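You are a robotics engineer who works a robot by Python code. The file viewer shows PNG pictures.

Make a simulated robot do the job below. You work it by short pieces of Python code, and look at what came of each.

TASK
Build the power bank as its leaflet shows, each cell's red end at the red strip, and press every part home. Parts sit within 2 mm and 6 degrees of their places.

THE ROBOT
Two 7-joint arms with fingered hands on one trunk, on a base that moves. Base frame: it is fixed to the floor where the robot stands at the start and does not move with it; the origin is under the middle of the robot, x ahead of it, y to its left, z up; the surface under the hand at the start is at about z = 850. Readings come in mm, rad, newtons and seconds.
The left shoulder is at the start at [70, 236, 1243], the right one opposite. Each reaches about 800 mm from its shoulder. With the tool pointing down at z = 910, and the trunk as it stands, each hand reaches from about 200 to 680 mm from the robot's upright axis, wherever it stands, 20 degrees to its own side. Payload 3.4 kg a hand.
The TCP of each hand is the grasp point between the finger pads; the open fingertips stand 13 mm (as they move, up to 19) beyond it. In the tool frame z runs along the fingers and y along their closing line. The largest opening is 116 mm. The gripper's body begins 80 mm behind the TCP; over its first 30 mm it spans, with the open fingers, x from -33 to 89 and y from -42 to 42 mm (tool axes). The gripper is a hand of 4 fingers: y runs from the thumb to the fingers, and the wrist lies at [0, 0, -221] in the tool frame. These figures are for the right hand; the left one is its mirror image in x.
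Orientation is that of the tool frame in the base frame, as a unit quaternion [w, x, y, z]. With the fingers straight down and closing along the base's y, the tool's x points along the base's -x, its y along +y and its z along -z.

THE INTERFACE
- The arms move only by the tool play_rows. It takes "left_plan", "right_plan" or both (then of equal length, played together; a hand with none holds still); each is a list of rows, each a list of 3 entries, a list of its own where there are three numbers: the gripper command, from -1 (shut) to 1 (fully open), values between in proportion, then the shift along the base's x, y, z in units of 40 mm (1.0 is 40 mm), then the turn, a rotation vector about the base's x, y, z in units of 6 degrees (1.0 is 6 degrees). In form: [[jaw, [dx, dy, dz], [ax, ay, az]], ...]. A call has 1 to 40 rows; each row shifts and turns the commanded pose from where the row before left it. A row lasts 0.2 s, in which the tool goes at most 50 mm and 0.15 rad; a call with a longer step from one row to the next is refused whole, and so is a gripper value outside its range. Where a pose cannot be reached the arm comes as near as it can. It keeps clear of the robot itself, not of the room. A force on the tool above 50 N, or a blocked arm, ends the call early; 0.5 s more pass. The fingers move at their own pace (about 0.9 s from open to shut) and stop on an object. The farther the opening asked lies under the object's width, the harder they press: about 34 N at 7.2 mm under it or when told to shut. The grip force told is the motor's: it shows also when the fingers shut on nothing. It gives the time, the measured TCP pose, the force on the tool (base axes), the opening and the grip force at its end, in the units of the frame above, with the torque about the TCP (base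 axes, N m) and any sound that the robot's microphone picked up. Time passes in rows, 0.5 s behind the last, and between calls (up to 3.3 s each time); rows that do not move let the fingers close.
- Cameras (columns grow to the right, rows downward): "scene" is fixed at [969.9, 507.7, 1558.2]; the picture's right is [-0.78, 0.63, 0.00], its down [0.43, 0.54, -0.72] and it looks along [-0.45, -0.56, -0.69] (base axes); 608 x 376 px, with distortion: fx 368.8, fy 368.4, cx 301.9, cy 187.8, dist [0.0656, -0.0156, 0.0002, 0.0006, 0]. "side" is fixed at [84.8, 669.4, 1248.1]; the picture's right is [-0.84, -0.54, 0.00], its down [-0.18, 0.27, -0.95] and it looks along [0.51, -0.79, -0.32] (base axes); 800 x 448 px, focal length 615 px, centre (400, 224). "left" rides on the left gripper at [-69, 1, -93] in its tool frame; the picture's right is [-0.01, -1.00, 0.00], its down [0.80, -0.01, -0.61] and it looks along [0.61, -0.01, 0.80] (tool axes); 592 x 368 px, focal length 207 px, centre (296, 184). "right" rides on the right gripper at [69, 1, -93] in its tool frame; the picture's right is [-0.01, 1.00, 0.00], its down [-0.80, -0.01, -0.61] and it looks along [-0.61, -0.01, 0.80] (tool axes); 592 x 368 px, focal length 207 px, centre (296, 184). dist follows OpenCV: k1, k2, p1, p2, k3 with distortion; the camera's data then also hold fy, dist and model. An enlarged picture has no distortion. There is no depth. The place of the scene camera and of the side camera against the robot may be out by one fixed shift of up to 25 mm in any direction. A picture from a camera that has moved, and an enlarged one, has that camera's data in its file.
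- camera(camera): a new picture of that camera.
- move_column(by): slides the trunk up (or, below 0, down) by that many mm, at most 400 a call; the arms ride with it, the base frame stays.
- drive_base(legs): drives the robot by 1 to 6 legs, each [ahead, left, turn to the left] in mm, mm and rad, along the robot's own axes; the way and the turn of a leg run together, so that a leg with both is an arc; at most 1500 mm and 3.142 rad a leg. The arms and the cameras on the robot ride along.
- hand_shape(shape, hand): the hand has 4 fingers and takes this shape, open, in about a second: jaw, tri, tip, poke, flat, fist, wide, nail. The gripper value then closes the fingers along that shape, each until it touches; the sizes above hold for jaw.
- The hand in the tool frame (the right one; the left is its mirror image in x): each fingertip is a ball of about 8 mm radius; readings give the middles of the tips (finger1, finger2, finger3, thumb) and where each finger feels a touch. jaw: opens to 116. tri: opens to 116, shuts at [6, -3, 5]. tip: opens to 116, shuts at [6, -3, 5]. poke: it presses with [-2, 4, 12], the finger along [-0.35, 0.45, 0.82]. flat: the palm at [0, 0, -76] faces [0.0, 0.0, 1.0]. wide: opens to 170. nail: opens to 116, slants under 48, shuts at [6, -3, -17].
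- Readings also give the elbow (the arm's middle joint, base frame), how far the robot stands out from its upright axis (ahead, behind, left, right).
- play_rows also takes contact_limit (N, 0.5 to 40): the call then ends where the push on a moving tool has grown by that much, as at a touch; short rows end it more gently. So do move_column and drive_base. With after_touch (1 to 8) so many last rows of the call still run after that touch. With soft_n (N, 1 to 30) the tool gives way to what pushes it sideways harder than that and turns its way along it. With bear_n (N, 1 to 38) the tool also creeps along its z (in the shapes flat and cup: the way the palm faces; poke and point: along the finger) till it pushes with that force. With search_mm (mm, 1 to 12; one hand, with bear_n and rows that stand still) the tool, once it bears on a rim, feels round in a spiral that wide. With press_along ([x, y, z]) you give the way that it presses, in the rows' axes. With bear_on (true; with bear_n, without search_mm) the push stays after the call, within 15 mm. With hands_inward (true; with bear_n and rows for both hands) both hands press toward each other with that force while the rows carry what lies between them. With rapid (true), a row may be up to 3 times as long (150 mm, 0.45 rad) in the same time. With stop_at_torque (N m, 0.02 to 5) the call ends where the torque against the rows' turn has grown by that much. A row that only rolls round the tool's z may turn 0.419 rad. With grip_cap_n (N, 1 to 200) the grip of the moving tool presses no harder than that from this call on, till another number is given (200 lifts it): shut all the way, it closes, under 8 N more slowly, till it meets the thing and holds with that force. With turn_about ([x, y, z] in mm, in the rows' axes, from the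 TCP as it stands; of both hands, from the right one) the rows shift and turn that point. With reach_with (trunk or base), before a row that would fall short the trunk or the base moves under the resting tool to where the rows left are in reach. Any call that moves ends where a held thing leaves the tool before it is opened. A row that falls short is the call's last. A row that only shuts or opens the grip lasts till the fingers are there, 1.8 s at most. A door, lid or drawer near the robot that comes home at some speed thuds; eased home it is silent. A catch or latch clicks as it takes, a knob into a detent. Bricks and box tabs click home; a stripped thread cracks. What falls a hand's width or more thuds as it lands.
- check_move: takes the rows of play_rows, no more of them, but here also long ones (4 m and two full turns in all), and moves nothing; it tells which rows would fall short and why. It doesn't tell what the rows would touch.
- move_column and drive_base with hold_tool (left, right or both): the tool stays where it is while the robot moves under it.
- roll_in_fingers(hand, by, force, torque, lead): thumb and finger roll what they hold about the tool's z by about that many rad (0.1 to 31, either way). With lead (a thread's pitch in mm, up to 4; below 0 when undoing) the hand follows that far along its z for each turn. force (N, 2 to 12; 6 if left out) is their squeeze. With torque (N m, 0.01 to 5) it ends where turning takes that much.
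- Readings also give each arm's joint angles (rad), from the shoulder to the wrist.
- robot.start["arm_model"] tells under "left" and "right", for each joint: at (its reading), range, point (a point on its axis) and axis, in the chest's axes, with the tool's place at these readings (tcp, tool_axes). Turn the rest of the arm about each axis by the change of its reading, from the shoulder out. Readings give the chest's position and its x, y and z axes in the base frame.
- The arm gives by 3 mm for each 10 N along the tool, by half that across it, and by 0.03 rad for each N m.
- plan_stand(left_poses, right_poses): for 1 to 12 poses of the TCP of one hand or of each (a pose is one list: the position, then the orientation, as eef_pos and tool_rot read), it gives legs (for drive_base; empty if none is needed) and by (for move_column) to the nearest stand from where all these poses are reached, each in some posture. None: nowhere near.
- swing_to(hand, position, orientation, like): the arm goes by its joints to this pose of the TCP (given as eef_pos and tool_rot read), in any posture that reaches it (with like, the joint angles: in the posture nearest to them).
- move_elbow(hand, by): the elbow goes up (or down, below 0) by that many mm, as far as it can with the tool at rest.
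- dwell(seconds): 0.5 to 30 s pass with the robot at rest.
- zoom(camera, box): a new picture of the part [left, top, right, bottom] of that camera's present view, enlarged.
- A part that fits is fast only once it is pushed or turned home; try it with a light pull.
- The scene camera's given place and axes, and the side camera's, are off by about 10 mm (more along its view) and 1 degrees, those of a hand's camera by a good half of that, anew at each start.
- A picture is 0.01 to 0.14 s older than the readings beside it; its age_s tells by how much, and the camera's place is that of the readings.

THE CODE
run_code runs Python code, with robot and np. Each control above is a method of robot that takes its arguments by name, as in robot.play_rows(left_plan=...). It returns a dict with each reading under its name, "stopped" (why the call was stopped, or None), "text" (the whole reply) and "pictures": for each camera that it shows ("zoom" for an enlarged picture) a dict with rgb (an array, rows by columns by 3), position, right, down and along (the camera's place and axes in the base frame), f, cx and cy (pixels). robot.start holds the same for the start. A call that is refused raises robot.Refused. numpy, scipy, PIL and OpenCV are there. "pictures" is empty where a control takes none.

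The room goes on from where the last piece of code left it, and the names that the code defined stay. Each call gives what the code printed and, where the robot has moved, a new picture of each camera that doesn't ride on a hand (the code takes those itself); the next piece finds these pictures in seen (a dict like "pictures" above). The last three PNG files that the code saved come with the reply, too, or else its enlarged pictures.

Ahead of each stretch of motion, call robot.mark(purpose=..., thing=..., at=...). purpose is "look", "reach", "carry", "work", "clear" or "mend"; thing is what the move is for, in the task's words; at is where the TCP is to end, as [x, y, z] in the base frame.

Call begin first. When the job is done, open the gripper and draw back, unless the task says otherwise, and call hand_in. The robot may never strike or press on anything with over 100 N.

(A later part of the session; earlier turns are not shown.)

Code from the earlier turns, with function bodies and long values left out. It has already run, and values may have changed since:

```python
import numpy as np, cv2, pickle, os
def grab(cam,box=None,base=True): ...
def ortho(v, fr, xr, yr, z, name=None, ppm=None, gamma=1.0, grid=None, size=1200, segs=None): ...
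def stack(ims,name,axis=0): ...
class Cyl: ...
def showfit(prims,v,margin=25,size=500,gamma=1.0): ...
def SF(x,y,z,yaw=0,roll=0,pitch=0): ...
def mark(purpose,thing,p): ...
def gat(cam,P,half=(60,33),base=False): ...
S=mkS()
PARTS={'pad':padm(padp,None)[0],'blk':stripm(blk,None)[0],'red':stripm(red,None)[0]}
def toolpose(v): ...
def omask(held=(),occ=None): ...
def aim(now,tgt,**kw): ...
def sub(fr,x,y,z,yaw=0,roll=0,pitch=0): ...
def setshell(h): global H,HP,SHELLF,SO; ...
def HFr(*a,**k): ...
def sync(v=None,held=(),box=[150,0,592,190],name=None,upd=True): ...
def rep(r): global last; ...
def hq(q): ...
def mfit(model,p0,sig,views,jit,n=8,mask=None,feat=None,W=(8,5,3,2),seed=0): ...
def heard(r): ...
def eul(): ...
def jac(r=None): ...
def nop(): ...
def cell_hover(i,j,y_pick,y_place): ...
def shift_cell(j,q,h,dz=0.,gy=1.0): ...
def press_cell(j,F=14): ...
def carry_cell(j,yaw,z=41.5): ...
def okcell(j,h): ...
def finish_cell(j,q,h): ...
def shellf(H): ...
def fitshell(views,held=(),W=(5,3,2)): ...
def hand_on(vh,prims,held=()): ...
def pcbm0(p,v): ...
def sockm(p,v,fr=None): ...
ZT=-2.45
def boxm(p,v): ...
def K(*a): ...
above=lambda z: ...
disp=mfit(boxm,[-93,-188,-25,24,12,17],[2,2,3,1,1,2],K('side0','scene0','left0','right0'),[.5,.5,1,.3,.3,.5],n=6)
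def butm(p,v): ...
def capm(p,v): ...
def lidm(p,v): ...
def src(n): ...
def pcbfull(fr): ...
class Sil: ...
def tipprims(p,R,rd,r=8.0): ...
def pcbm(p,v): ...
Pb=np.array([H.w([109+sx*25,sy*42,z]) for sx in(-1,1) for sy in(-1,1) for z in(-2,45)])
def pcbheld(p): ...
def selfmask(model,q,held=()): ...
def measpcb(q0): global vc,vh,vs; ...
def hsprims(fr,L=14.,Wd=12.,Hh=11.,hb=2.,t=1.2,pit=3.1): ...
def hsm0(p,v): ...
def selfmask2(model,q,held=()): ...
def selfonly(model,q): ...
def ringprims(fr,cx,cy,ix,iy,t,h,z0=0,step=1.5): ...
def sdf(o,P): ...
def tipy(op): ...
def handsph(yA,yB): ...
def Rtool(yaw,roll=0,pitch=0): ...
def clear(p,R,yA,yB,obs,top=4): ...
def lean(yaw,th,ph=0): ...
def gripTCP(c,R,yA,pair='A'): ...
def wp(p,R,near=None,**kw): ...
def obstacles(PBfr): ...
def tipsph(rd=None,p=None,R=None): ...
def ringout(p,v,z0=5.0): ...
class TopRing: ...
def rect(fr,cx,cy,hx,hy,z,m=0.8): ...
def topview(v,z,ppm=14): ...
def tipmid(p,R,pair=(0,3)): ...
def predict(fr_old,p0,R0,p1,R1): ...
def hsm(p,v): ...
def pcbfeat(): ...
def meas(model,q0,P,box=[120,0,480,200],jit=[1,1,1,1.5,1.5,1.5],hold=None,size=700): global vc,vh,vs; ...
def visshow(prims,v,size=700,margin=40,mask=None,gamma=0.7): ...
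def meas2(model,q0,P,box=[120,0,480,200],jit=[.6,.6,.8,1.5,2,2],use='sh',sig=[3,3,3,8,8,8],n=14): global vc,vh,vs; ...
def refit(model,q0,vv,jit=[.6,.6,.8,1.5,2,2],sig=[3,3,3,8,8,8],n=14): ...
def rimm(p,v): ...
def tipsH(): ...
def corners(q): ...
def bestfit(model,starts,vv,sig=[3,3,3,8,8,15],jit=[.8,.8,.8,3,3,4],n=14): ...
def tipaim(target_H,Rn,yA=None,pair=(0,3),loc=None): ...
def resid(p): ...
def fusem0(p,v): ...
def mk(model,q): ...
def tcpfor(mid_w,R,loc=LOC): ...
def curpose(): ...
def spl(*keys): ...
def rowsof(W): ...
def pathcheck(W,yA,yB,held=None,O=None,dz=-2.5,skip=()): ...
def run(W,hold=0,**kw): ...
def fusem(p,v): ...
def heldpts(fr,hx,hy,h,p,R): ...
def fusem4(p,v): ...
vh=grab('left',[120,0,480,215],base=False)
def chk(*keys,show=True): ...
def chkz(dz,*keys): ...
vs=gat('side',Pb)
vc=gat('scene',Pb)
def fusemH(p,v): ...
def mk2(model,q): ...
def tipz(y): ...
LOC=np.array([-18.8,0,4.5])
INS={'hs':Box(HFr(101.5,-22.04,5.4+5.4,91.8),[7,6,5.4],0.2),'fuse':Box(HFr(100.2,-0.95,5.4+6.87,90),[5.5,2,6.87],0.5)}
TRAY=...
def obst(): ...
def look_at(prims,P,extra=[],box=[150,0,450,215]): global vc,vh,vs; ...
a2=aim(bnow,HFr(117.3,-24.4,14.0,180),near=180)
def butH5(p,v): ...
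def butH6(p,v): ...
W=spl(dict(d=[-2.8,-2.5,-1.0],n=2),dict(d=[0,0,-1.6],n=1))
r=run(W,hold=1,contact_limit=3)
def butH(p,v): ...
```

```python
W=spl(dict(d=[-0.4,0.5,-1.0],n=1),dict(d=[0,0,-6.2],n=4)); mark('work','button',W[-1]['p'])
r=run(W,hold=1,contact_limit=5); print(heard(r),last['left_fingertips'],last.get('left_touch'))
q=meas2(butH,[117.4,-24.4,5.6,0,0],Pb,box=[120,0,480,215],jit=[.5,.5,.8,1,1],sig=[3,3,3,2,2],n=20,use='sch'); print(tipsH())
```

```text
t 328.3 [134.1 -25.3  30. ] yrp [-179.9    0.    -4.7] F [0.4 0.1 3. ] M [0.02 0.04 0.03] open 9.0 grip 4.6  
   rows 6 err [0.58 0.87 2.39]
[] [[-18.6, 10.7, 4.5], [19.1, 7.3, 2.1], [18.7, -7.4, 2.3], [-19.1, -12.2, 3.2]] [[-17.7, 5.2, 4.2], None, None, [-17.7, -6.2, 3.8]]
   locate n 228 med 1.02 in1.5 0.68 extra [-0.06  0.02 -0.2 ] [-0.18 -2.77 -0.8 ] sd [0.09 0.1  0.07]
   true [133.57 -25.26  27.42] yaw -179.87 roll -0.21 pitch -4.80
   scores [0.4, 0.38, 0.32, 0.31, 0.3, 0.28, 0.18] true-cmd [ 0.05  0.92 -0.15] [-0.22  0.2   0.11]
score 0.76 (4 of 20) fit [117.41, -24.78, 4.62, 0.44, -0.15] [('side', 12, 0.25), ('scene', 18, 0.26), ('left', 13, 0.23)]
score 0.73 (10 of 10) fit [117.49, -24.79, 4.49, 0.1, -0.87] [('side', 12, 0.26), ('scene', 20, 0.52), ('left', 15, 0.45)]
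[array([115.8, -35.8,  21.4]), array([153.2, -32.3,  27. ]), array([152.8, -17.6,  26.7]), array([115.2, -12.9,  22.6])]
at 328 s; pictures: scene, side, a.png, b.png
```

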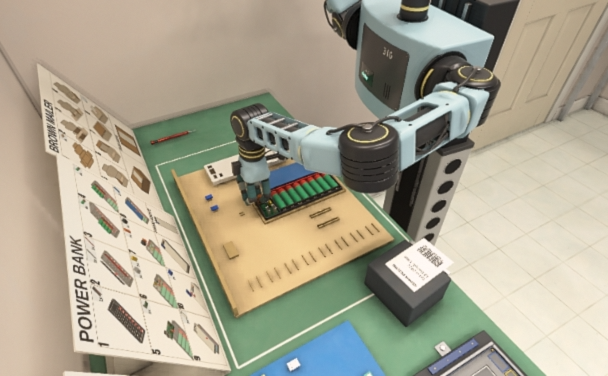

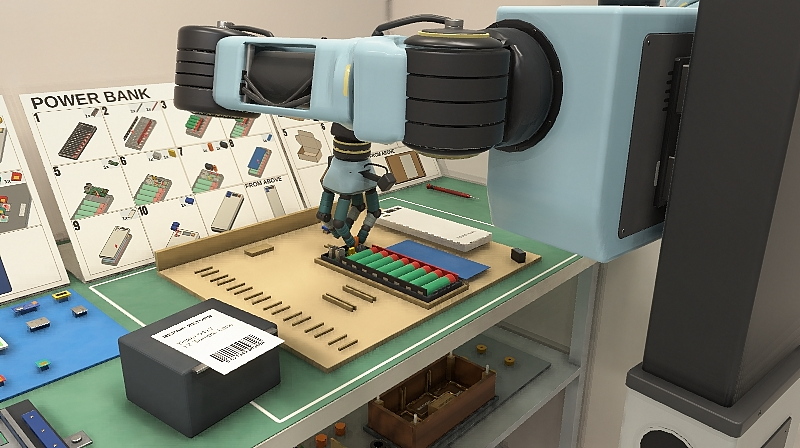

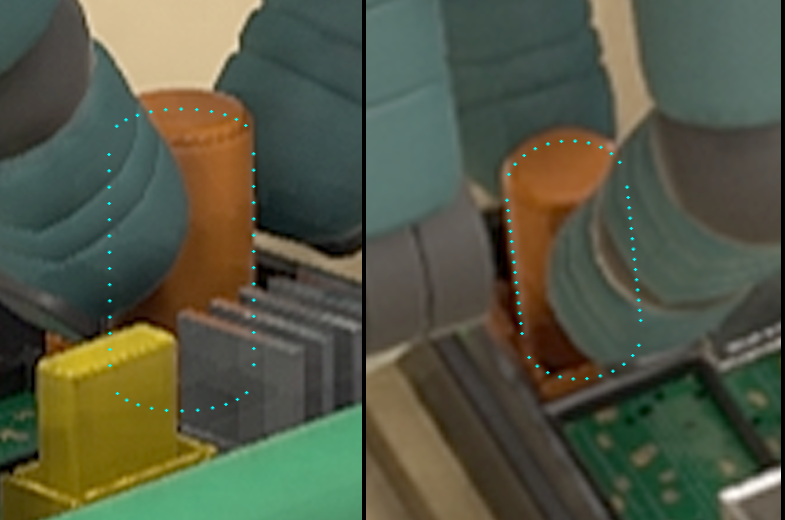

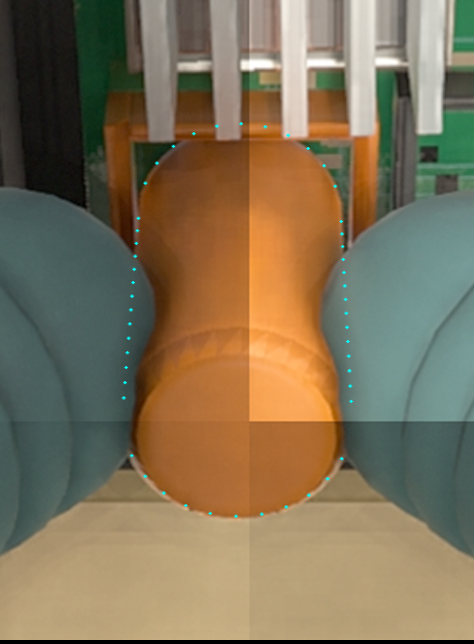

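```python
W=spl(dict(n=2),dict(d=[0,0,-3.2],n=3))
r=run(W,hold=1,contact_limit=7,grip_cap_n=11); print(heard(r),last['left_fingertips'],last.get('left_touch'))
vs=gat('side',Pb); vc=gat('scene',Pb)
def buttop(p,v): return [Cyl(HFr(p[0],p[1],p[2]-6,0,p[3],p[4]),5.45,6,0.8,ends=(1,))]
mk2.skip=()
def mk3(model,q):
    f0=mk2(model,q); m=omask()
    return lambda v,P,uv: f0(v,P,uv)&m(v,P,uv)
q0=[117.4,-24.4,26.4,0,0]; bq=mfit(buttop,q0,[1,1,2,1,1],[vs,vc],[.3,.3,.6,.3,.3],n=12,mask=mk3(buttop,q0),W=(5,3,2))
stack([showfit(buttop(bq,None),vs,size=600,margin=50,gamma=.8),showfit(buttop(bq,None),vc,size=600,margin=40,gamma=.8)],'a.png',axis=1)
```

```text
t 329.7 [132.4 -25.3  27.3] yrp [180.   -0.2  -4.6] F [-0.4  0.7  7.6] M [0.01 0.12 0.03] open 9.1 grip 11.1  
   rows 6 err [-1.15  0.89  2.89]
[] [[-19.3, 9.3, 4.0], [19.3, 6.3, 1.7], [18.7, -6.8, 1.6], [-18.7, -11.1, 3.9]] [[-17.7, 4.8, 3.9], None, None, [-17.1, -6.3, 3.8]]
score 0.98 (12 of 12) fit [117.52, -24.89, 26.37, -0.24, -0.08] [('side', 16, 0.24), ('scene', 15, 0.02)]
at 330 s; pictures: scene, side, a.png
```

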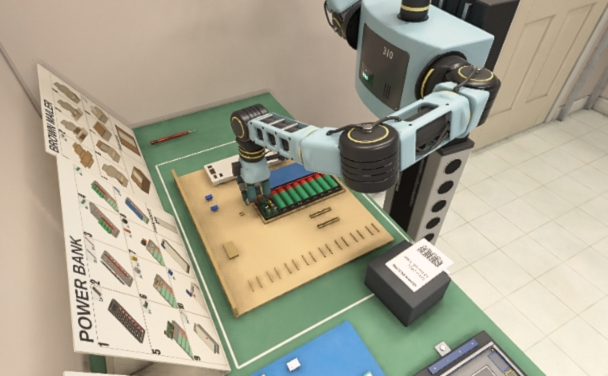

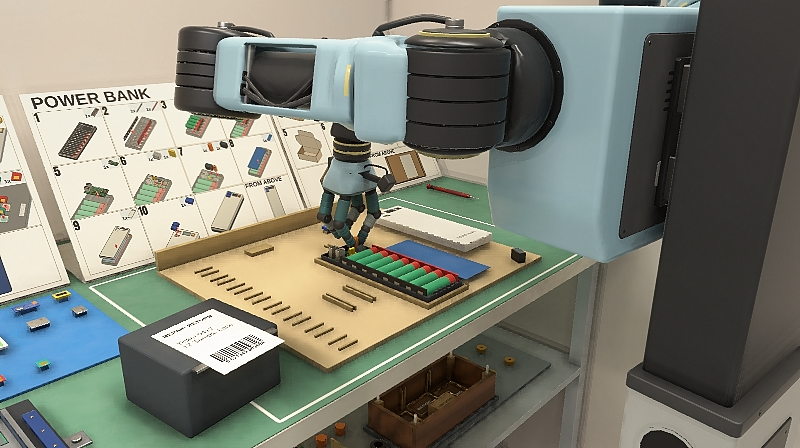

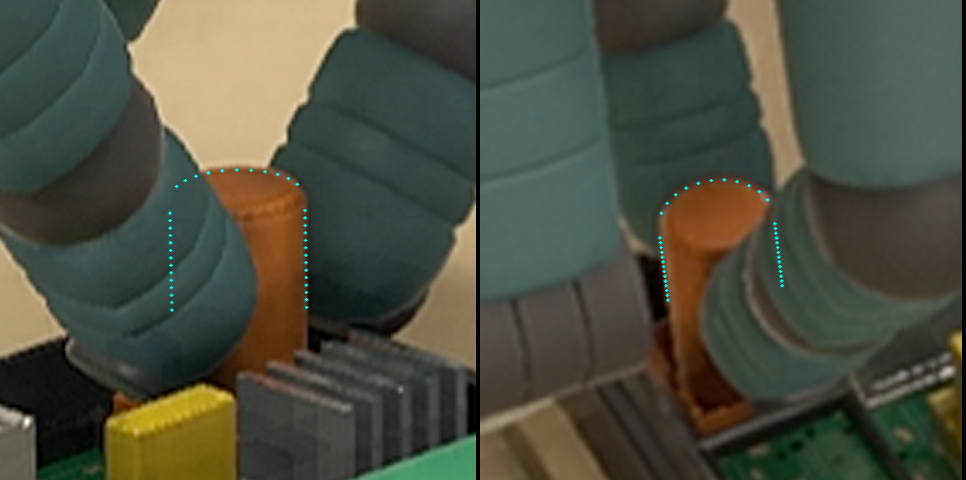

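```python
W=spl(dict(d=[0,0,2.5],n=1)); W+=[dict(W[-1],open=16)]
p0=W[-1]['p']
W+=[dict(W[-1],p=p0+d,open=o) for d,o in(([0,0,2],16),([0.3,0,8],16),([0.8,-1,15],16),([1.3,-3.5,18.5],10),([1.5,-5.5,19],0),([1.5,-5.5,19],0))]
mark('work','button',W[-1]['p'])
r=run(W,hold=1,grip_cap_n=12); print(heard(r),last['left_fingertips'],last.get('left_touch'))
vs=gat('side',Pb); vc=gat('scene',Pb); vh=grab('left',[120,0,480,215],base=False); vh.read=last
sync(vh,upd=False); print(tipsH())
bq=mfit(buttop,q0,[1,1,2,1,1],[vs,vc],[.3,.3,.6,.3,.3],n=12,mask=mk3(buttop,q0),W=(5,3,2))
tp=tipsph(None,*toolpose(vh)); pr=buttop(bq,None)+[tp[0],tp[3]]
stack([showfit(pr,vs,size=600,margin=30,gamma=.8),showfit(pr,vc,size=600,margin=30,gamma=.8)],'a.png',axis=1)
```

```text
t 332.5 [134.  -28.6  45.7] yrp [179.8   0.   -4.7] F [-0.   0.2  0.2] M [-0.03 -0.    0.04] open 0.0 grip 11.4  
   rows 9 err [-1.    3.11 -0.21]
[] [[-18.8, 7.2, 4.0], [18.7, 4.5, 4.0], [19.2, -4.8, 3.9], [-18.8, -4.0, 4.0]] None
   locate n 298 med 0.89 in1.5 0.67 extra [-0.04  0.24  0.05] [ 0.48 -0.64 -0.15] sd [0.23 0.11 0.08]
   true [135.25 -29.09  44.43] yaw -179.95 roll 0.17 pitch -4.78
   scores [0.54, 0.54, 0.49, 0.35, 0.31, 0.26, 0.25] true-cmd [ 0.23  2.58 -1.45] [0.16 0.22 0.06]
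[array([117.2, -36. ,  38.9]), array([154.6, -33.3,  42. ]), array([155.1, -24. ,  42.2]), array([117.2, -24.8,  38.9])]
score 0.91 (12 of 12) fit [117.67, -24.47, 26.94, -0.15, -0.32] [('side', 32, 0.01), ('scene', 34, 0.37)]
at 333 s; pictures: scene, side, a.png
```

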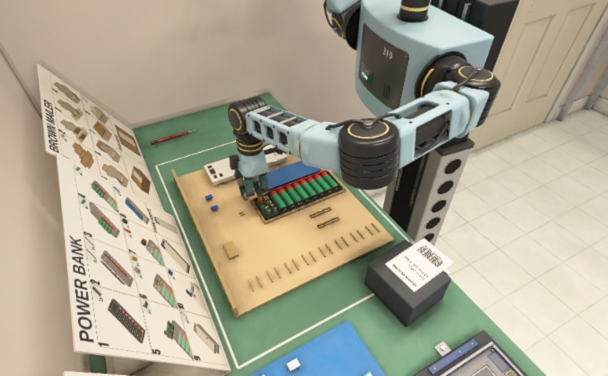

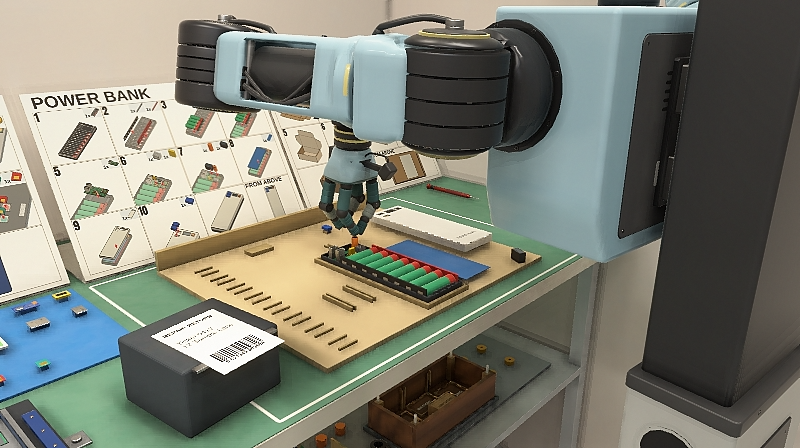

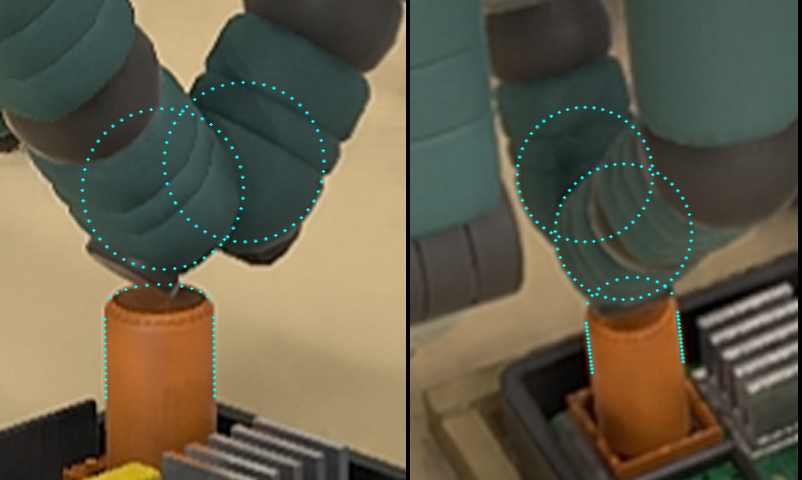

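```python
W=spl(dict(d=[0.2,0,-10.5],n=6)); mark('work','button',W[-1]['p'])
r=run(W,contact_limit=15); print(heard(r),last['left_fingertips'],last.get('left_touch'))
vs=gat('side',Pb); vc=gat('scene',Pb)
bq=mfit(buttop,[117.5,-24.4,25.8,0,0],[1,1,2,1,1],[vs,vc],[.3,.3,.6,.3,.3],n=12,mask=mk3(buttop,q0),W=(5,3,2))
pr=buttop(bq,None)
stack([showfit(pr,vs,size=600,margin=50,gamma=.8),showfit(pr,vc,size=600,margin=40,gamma=.8)],'a.png',axis=1)
```

```text
t 334.0 [133.7 -31.   41.6] yrp [-179.9   -0.1   -4.5] F [-0.5  0.  11.4] M [ 0.04  0.22 -0.02] open 0.0 grip 12.0  
   rows 6 err [-1.5   0.63  6.19]
[] [[-19.1, 7.1, 4.5], [18.7, 4.5, 4.0], [19.2, -4.8, 3.9], [-19.2, -2.4, 2.8]] None
score 0.96 (11 of 12) fit [117.22, -26.23, 25.64, 5.91, -6.04] [('side', 13, 0.02), ('scene', 19, 0.25)]
at 334 s; pictures: scene, side, a.png
```

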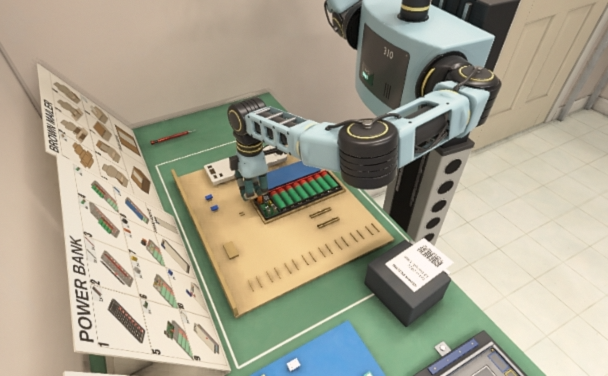

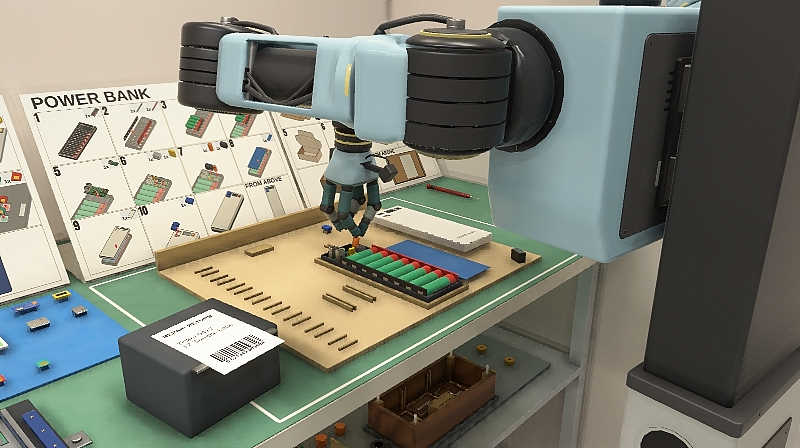

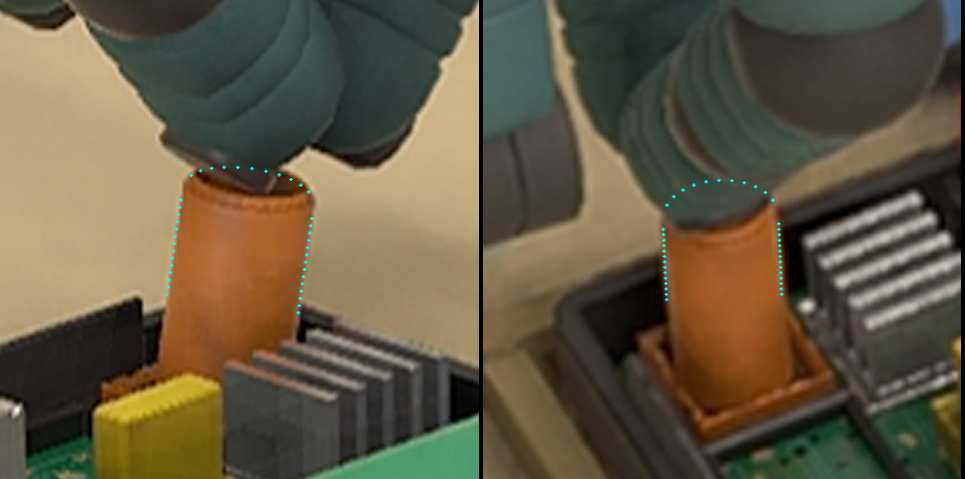

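```python
W=spl(dict(d=[1.0,2.8,0],n=3))
r=run(W,hold=1,contact_limit=8); print(heard(r),last['left_fingertips'],last.get('left_touch'))
def seebut(q0=[117.5,-24.4,25.8,0,0]):
    global vs,vc,bq
    vs=gat('side',Pb); vc=gat('scene',Pb)
    bq=mfit(buttop,q0,[2,2,2,5,5],[vs,vc],[.6,.6,.6,2,2],n=20,mask=mk3(buttop,q0),W=(6,4,3,2))
    pr=buttop(bq,None); print('top',H.l(pr[0].fr.w([0,0,6])),'foot',H.l(pr[0].fr.w([0,0,-14.5])))
    stack([showfit(pr,vs,size=600,margin=50,gamma=.8),showfit(pr,vc,size=600,margin=40,gamma=.8)],'a.png',axis=1)
seebut()
```

```text
t 335.2 [136.1 -29.7  40.5] yrp [179.9   0.   -4.6] F [-1.7  1.7 11.9] M [ 0.04  0.31 -0.04] open 0.0 grip 11.9  ['heard: snap']
   rows 4 err [-0.08 -0.86  5.09]
['heard: snap'] [[-18.9, 7.2, 5.1], [18.7, 4.5, 4.0], [19.2, -4.8, 3.9], [-19.2, -2.4, 2.8]] None
score 0.96 (20 of 20) fit [117.63, -24.9, 25.46, 1.77, -0.73] [('side', 27, 0.22), ('scene', 19, 0.49)]
top [117.55 -25.09  25.46] foot [117.81 -24.46   4.97]
at 335 s; pictures: scene, side, a.png
```

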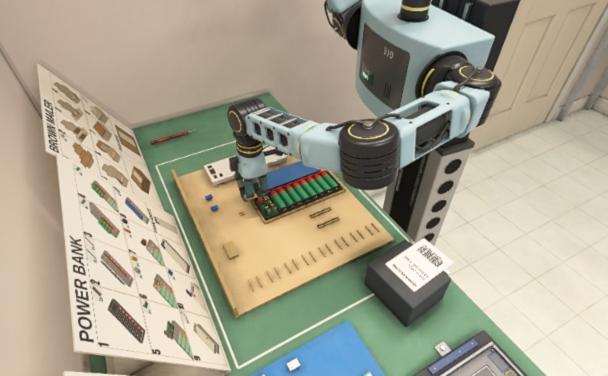

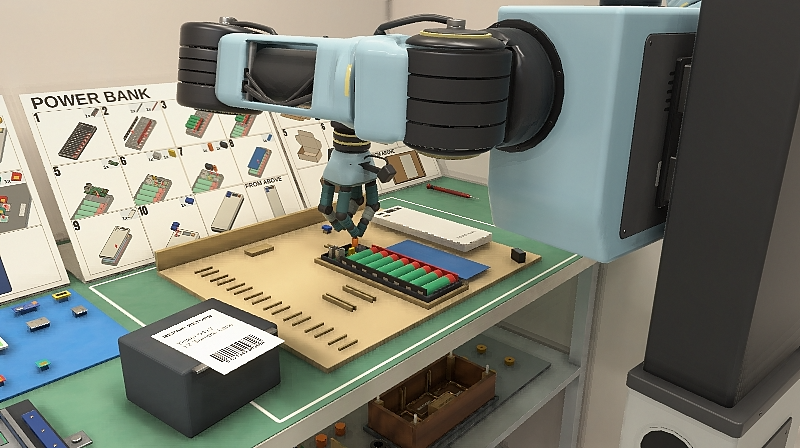

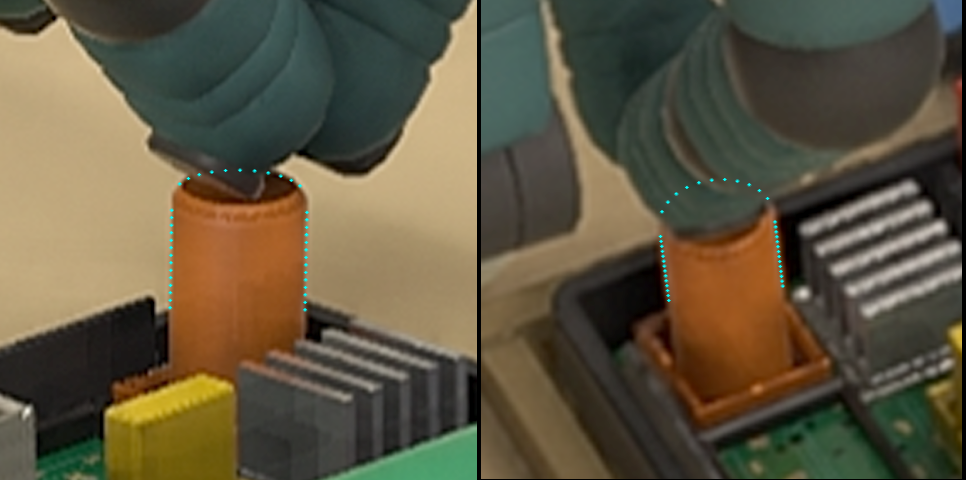

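```python
INS['but']=Cyl(HFr(117.5,-24.6,15.4),5.45,10.1); PARTS['but']=INS['but']
print(last['left_joint angles'])
O=obst(); Od={k:v for k,v in O.items() if k!='disp'}
for th in(6,10,14):
    for y in(-11.5,-12.3,-13):
        R=lean(90,th); print(th,y,clear(tcpfor(H.w([117.3,y,26.8]),R),R,15,9,Od,3))
DF=SF(disp[0],disp[1],ZT,disp[2]); Rd=lean(disp[2]+180,10); pd_=tcpfor(DF.w([8.7,0,16.85-0.5]),Rd)
print('pick',clear(pd_,Rd,18,18,Od,3))
W=spl(dict(d=[-0.5,-0.8,7.5],n=1),dict(d=[-1,-1,10],n=1),dict(wp(pd_+S.R@np.array([25,20,38]),Rd,open=20),n=9),dict(wp(pd_+[0,0,13],Rd),n=4)); pathcheck(W,12,12,dz=0)
print(robot.check_move(left_plan=rowsof(W)[0]+[[0,[0,0,-0.35],[0,0,0]]])['text'][:400])
```

```text
[1.611, 0.414, -1.777, 1.637, -1.627, 1.361, 2.922]
6 -11.5 [(0.4, 'fuse', 'A+nail'), (1.5, 'hs', 'A+nail'), (4.3, 'so14', 'A-nail')]
6 -12.3 [(1.2, 'fuse', 'A+nail'), (1.5, 'hs', 'A+nail'), (4.3, 'so14', 'A-nail')]
6 -13 [(1.2, 'hs', 'A+nail'), (1.9, 'fuse', 'A+nail'), (4.3, 'so14', 'A-nail')]
10 -11.5 [(1.0, 'fuse', 'A+nail'), (1.8, 'hs', 'A+nail'), (4.1, 'so14', 'A-nail')]
10 -12.3 [(1.3, 'hs', 'A+nail'), (1.6, 'fuse', 'A+tip'), (4.1, 'so14', 'A-nail')]
10 -13 [(1.1, 'hs', 'A+nail'), (2.0, 'fuse', 'A+tip'), (4.1, 'so14', 'A-nail')]
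14 -11.5 [(1.1, 'fuse', 'A+tip'), (1.5, 'hs', 'A+nail'), (4.0, 'so14', 'A-nail')]
14 -12.3 [(1.2, 'hs', 'A+nail'), (1.6, 'fuse', 'A+tip'), (4.0, 'so14', 'A-nail')]
14 -13 [(1.2, 'hs', 'A+nail'), (2.1, 'fuse', 'A+tip'), (4.0, 'so14', 'A-nail')]
pick [(6.0, 'tray', 'A+nail'), (13.1, 'lid', 'B-nail'), (41.2, 'pad', 'A-link')]
rows 15 max step 35.5 max turn 4.2
[(2.5, 'but'), (11.7, 'but'), (13.5, 'but'), (19.9, 'but'), (24.4, 'red'), (35.9, 'pad'), (30.5, 'lid'), (23.1, 'lid'), (24.0, 'lid'), (28.3, 'lid'), (29.4, 'lid'), (23.4, 'disp'), (14.6, 'disp'), (6.6, 'disp'), (5.4, 'disp')]
every row is in reach
left fingertips at the last pose, as now bent (base frame): [[432.0, -214.0, 872.0], [464.0, -233.0, 879.0], [470.0, -225.0, 879.0], [437.0, -206.0, 874.0]]
at 335 s; pictures: scene, side
```

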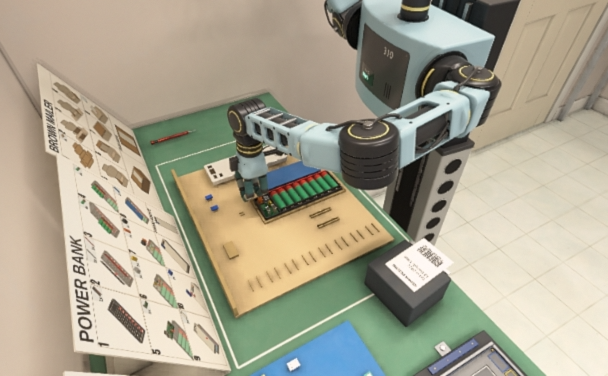

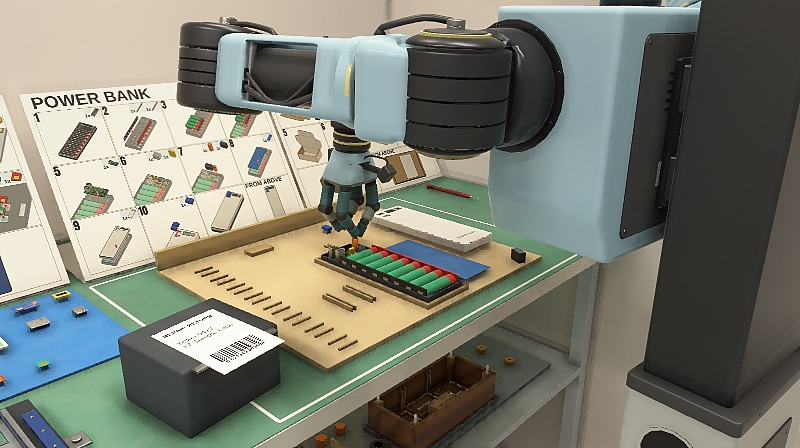

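```python
mark('reach','display',W[-1]['p'])
r=run(W,hold=1); print(heard(r),last['left_fingertips'],last['left_joint angles'],last['left_elbow'])
seebut(); import shutil; shutil.copy('a.png','c.png')
Pd=np.array([S.w([-90+sx*24,-191+sy*24,z]) for sx in(-1,1) for sy in(-1,1) for z in(-3,38)])
p,R=look_at(boxm(disp,None),Pd); print('tips in display frame',DF.l(p+R@LOC))
```

```text
t 338.6 [ -68.3 -202.3   35.8] yrp [155.7  -4.1  -9. ] F [ 0.1  0.  -0.9] M [-0.02  0.01  0.  ] open 19.9 grip 0.0  
   rows 16 err [ 1.34 -1.44  1.46]
[] [[-18.9, 16.8, 4.0], [19.0, 17.1, 4.1], [19.2, -18.2, 3.9], [-19.1, -18.9, 5.3]] [1.063, -0.164, -1.445, 1.74, -2.224, 1.822, 3.018] [544.4, 73.0, 1042.9]
score 0.96 (20 of 20) fit [117.8, -24.5, 25.52, -0.71, -1.17] [('side', 29, 0.02), ('scene', 31, 0.25)]
top [117.68 -24.43  25.52] foot [118.1  -24.68   5.02]
   locate n 67 med 0.27 in1.5 0.90 extra [-0.04 -0.    0.22] [ 0.35  0.25 -1.66] sd [0.16 0.18 0.26]
   true [ -68.6  -200.29   36.9 ] yaw 155.44 roll -3.97 pitch -9.05
   scores [0.81, 0.81, 0.81, 0.44, 0.37] true-cmd [1.05 0.56 2.6 ]
tips mid [ -84.7  -192.8    29.24]  reading [ -84.46 -194.9    28.11]
tips in display frame [ 9.45  0.99 31.69]
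at 339 s; pictures: scene, side, c.png, a.png, b.png
```

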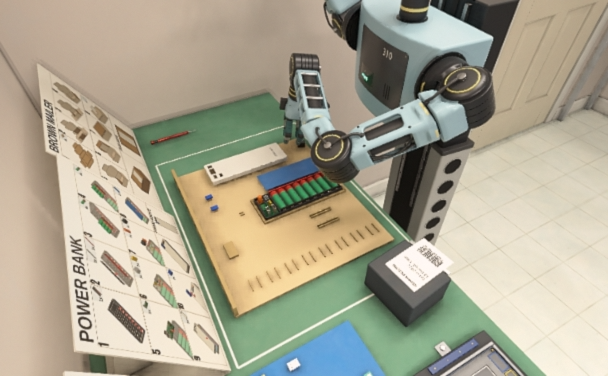

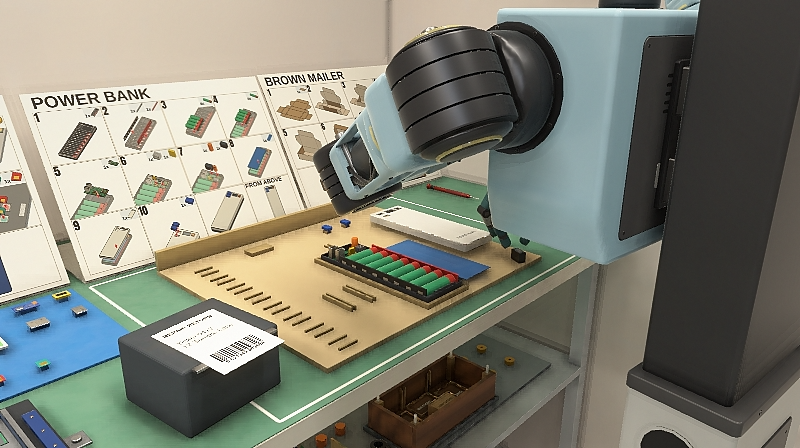

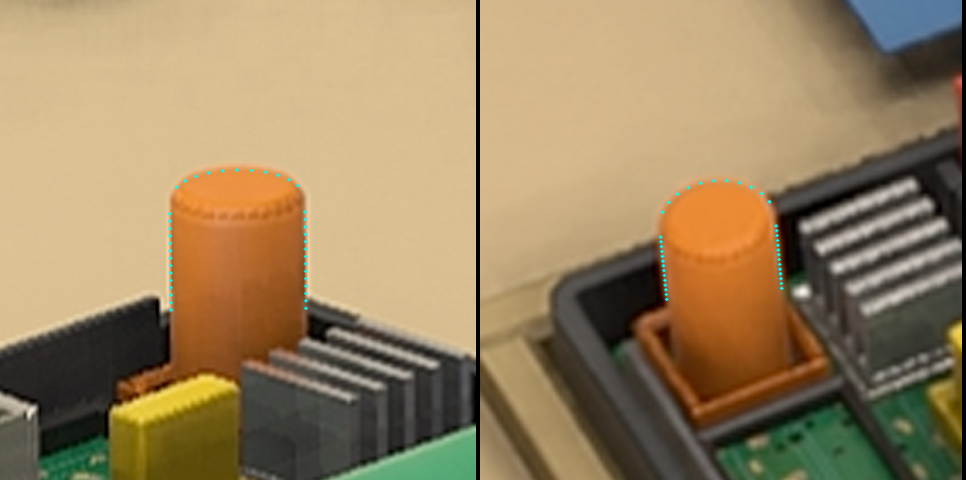

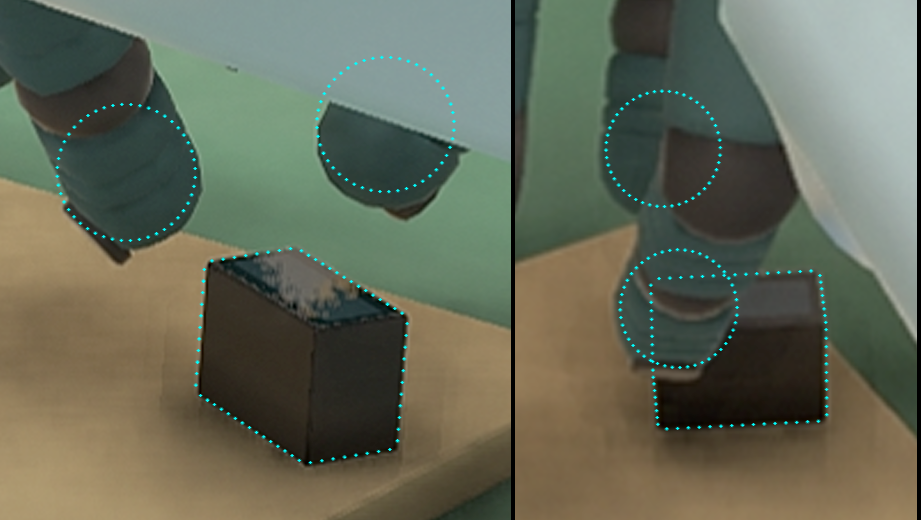

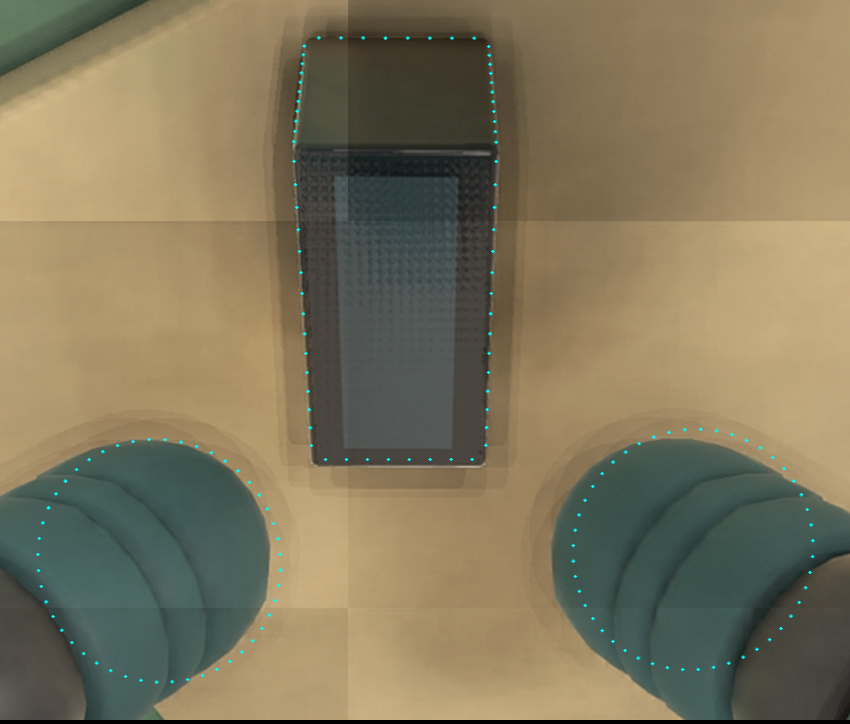

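```python
d=S.R.T@(DF.R@np.array([-0.85,-0.85,0]))
W=spl(dict(d=d+[0,0,-5],n=2),dict(d=[0,0,-9.4],n=3)); mark('reach','display',W[-1]['p'])
r=run(W,hold=1,contact_limit=3); print(heard(r),last['left_fingertips'],last['left_joint angles'],last['left_elbow'])
disp2=np.array(disp); disp2[3]=24.0
p,R=look_at(boxm(disp2,None),Pd); print('tips in display frame',DF.l(p+R@LOC))
```

```text
t 340.0 [ -70.1 -198.9   21.4] yrp [155.7  -4.   -9. ] F [ 0.7 -0.3  0.8] M [-0.02  0.03 -0.03] open 19.9 grip 0.2  
   rows 6 err [0.7  2.33 1.46]
[] [[-18.9, 16.8, 4.0], [19.0, 17.1, 4.1], [19.2, -18.2, 3.9], [-19.1, -18.9, 5.3]] [1.028, -0.152, -1.468, 1.742, -2.262, 1.805, 3.012] [537.6, 76.3, 1036.8]
   locate n 68 med 0.53 in1.5 0.93 extra [-0.03  0.    0.02] [ 0.56  0.12 -0.85] sd [0.12 0.13 0.22]
   true [ -71.06 -198.29   19.93] yaw 155.62 roll -4.12 pitch -8.97
   scores [0.76, 0.75, 0.59, 0.51, 0.5] true-cmd [-0.28  2.98  0.03]
tips mid [ -87.19 -190.87   12.28]  reading [ -86.23 -191.53   13.72]
tips in display frame [ 6.38  1.7  14.73]
at 340 s; pictures: scene, side, a.png, b.png
```

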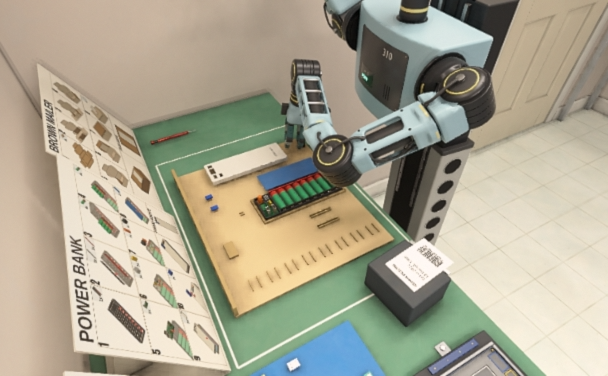

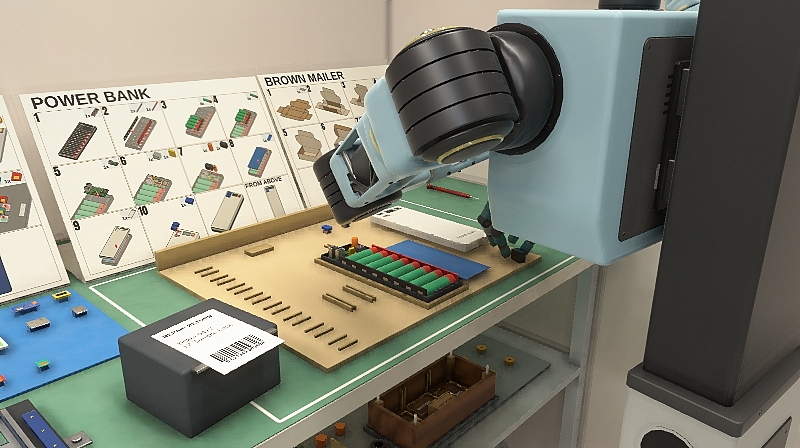

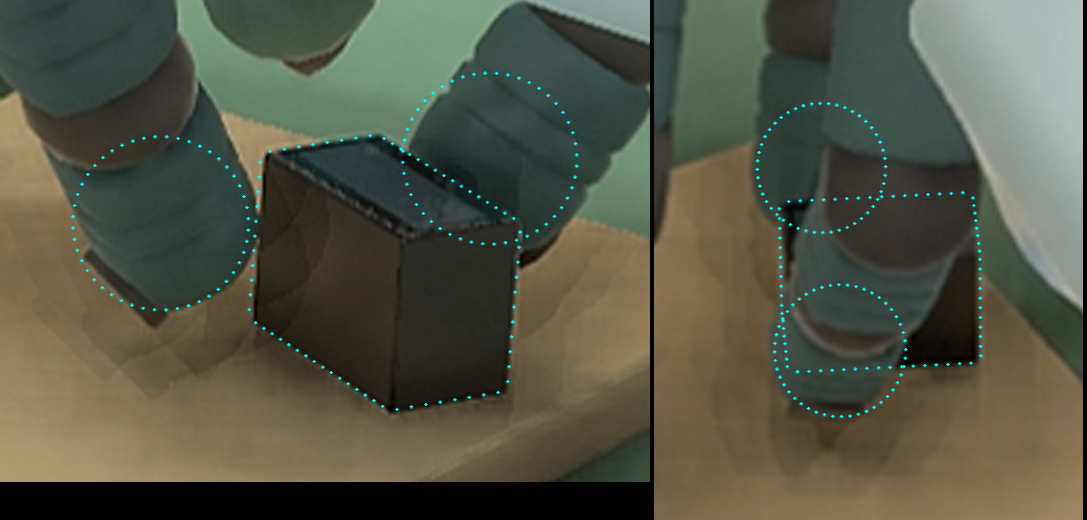

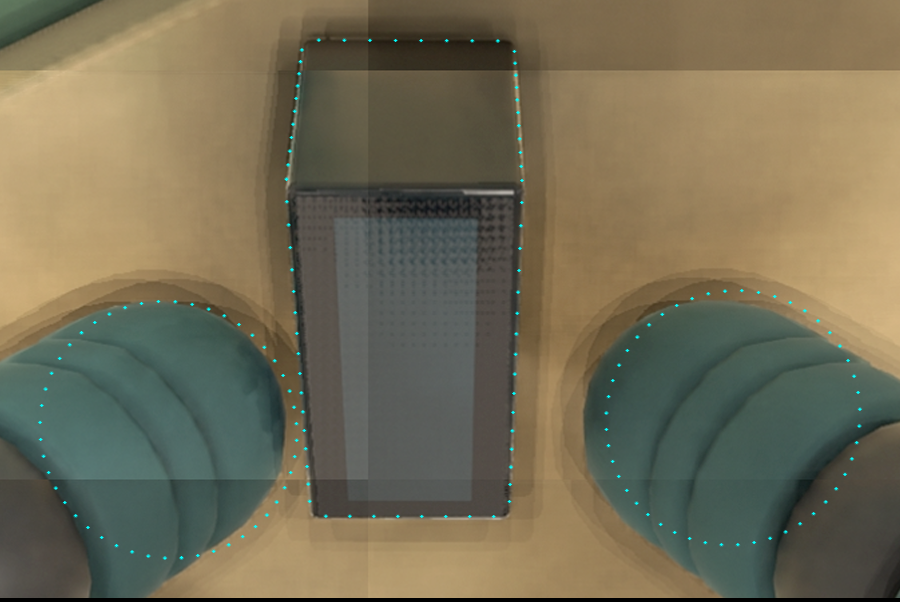

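```python
d=S.R.T@(DF.R@np.array([2.1,-1.6,1.2]))
W=spl(dict(d=d,n=2)); r=run(W,hold=1); print(heard(r))
p,R=look_at(boxm(disp2,None),Pd); print('tips in display frame',DF.l(p+R@LOC))
```

```text
t 340.7 [ -70.1 -202.3   21.4] yrp [155.6  -4.1  -9. ] F [-0.1  0.7  0.1] M [-0.05 -0.03 -0.02] open 19.9 grip 0.2  
   rows 3 err [-0.59  1.31  0.26]
[]
   locate n 68 med 0.51 in1.5 0.81 extra [-0.04 -0.02  0.01] [ 0.55 -0.02 -0.82] sd [0.1  0.14 0.24]
   true [ -68.87 -201.62   21.59] yaw 155.60 roll -4.09 pitch -8.96
   scores [0.61, 0.6, 0.47, 0.44, 0.33] true-cmd [0.68 1.97 0.49]
tips mid [ -85.   -194.2    13.94]  reading [ -86.27 -194.86   13.71]
tips in display frame [ 9.77 -0.4  16.39]
at 341 s; pictures: scene, side, a.png, b.png
```

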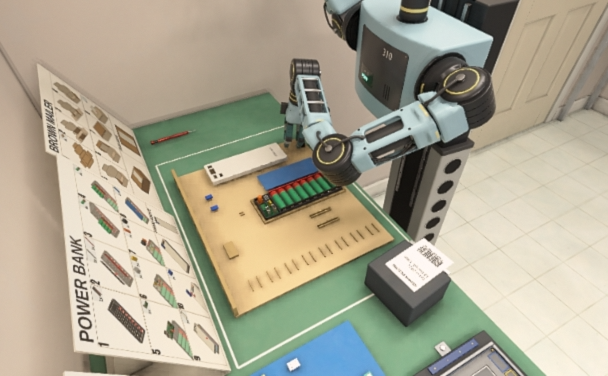

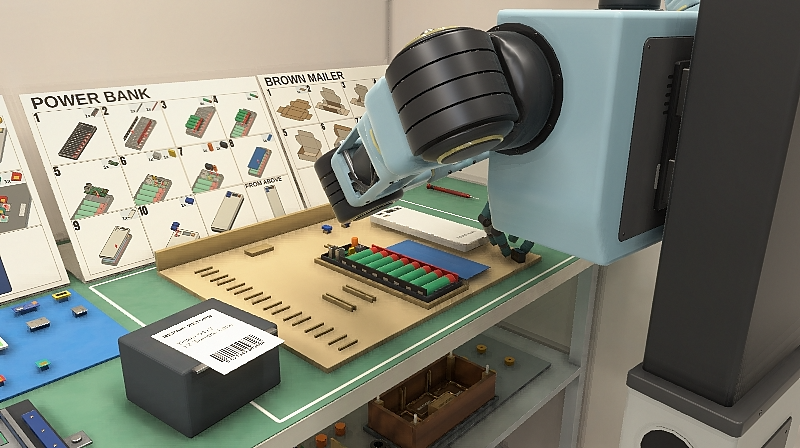

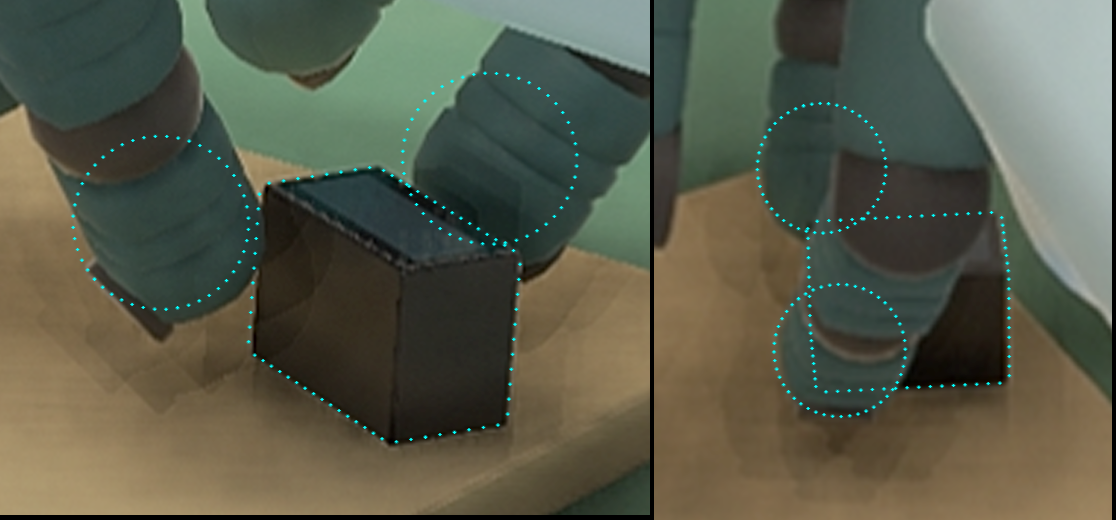

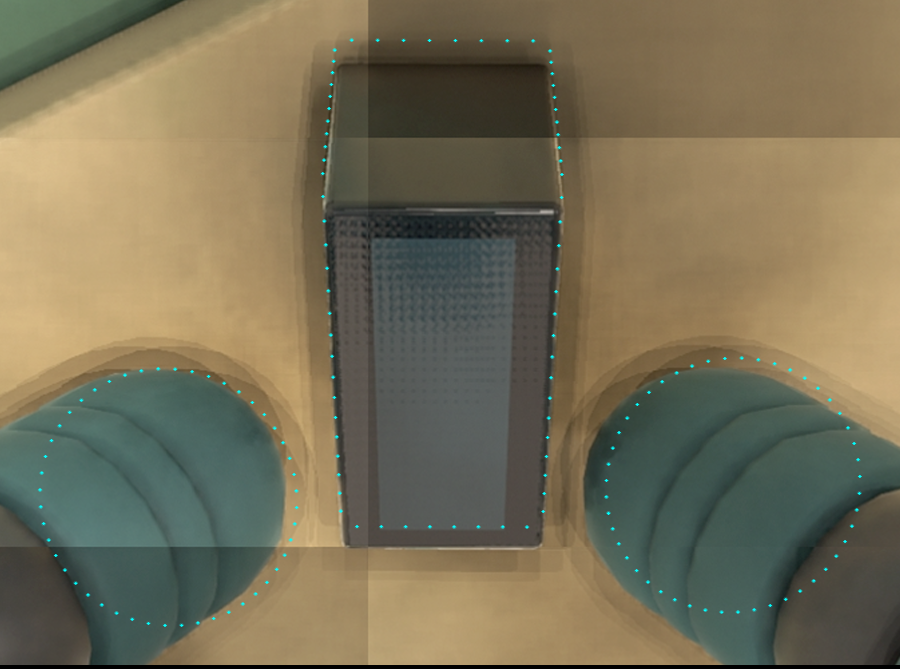

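```python
W=[dict(spl(dict(n=1))[0],open=o) for o in(14,7,0,0)]
r=run(W,grip_cap_n=4); print(heard(r),last['left_fingertips'],last.get('left_touch'))
p,R=look_at(boxm(disp2,None),Pd); print('tips in display frame',DF.l(p+R@LOC))
TRAY.pop('disp',None)
hp=heldpts(DF,12,6.5,16.85,p,R)
a2=aim(DF,HFr(117.3,-3.6,22.0,-90),near=90); a1=aim(DF,HFr(112,-12,36,-88),near=90); am=aim(DF,SF(-84,-178,24,-28),near=150)
W=spl(dict(d=[0,0,8],n=2),dict(am,n=3),dict(a1,n=11),dict(a2,n=4)); pathcheck(W,13.3,9,hp,dz=-1); print(a2)
print(robot.check_move(left_plan=rowsof(W)[0])['text'][:300])
```

```text
t 342.2 [ -70.1 -202.2   21.4] yrp [155.7  -4.1  -9. ] F [-0.2  0.  -0.1] M [-0.01 -0.    0.  ] open 11.5 grip 4.1  
   rows 4 err [-0.51  1.43  0.26]
[] [[-18.4, 11.7, 4.4], [18.6, 6.8, 2.2], [18.7, -7.9, 3.3], [-19.0, -13.0, 3.7]] [[-19.0, 6.3, 4.3], None, None, [-18.4, -7.1, 3.8]]
   locate n 57 med 0.54 in1.5 0.88 extra [-0.04 -0.02  0.02] [ 0.45  0.16 -1.17] sd [0.1  0.15 0.25]
   true [ -68.92 -201.56   21.99] yaw 155.61 roll -4.10 pitch -8.98
   scores [0.64, 0.53, 0.48, 0.39, 0.37] true-cmd [0.63 2.04 0.89]
tips mid [ -85.04 -194.14   14.33]  reading [ -86.2  -194.78   13.71]
tips in display frame [ 9.7  -0.36 16.78]
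rows 20 max step 28.7 max turn 7.6
[(7.6, 'tray', 0.8, 'tray'), (12.8, 'tray', 6.0, 'tray'), (17.5, 'lid', 12.5, 'tray'), (19.8, 'lid', 19.8, 'tray'), (21.2, 'lid', 24.5, 'tray'), (20.6, 'lid', 26.6, 'tray'), (20.3, 'lid', 27.7, 'lid'), (17.5, 'lid', 12.4, 'lid'), (18.5, 'lid', 12.7, 'lid'), (24.6, 'lid', 25.7, 'pad'), (29.0, 'lid', 26.8, 'pad'), (31.5, 'red', 16.8, 'red'), (22.5, 'red', 13.8, 'red'), (17.4, 'but', 14.6, 'red'), (15.2, 'but', 8.9, 'but'), (15.5, 'but', 8.6, 'but'), (14.3, 'but', 6.4, 'but'), (10.7, 'but', 2.0, 'but'), (7.3, 'but', 2.9, 'but'), (6.4, 'but', 3.5, 'but')]
{'p': array([114.48, -31.59,  45.55]), 'yaw': np.float64(90.00594908957798), 'roll': np.float64(-9.999999947183444), 'pitch': np.float64(-0.0010330485622107516)}
every row is in reach
left fingertips at the last pose, as now bent (base frame): [[651.0, -61.0, 898.0], [650.0, -99.0, 906.0], [665.0, -101.0, 905.0], [676.0, -65.0, 898.0]]
at 342 s; pictures: scene, side, a.png, b.png
```

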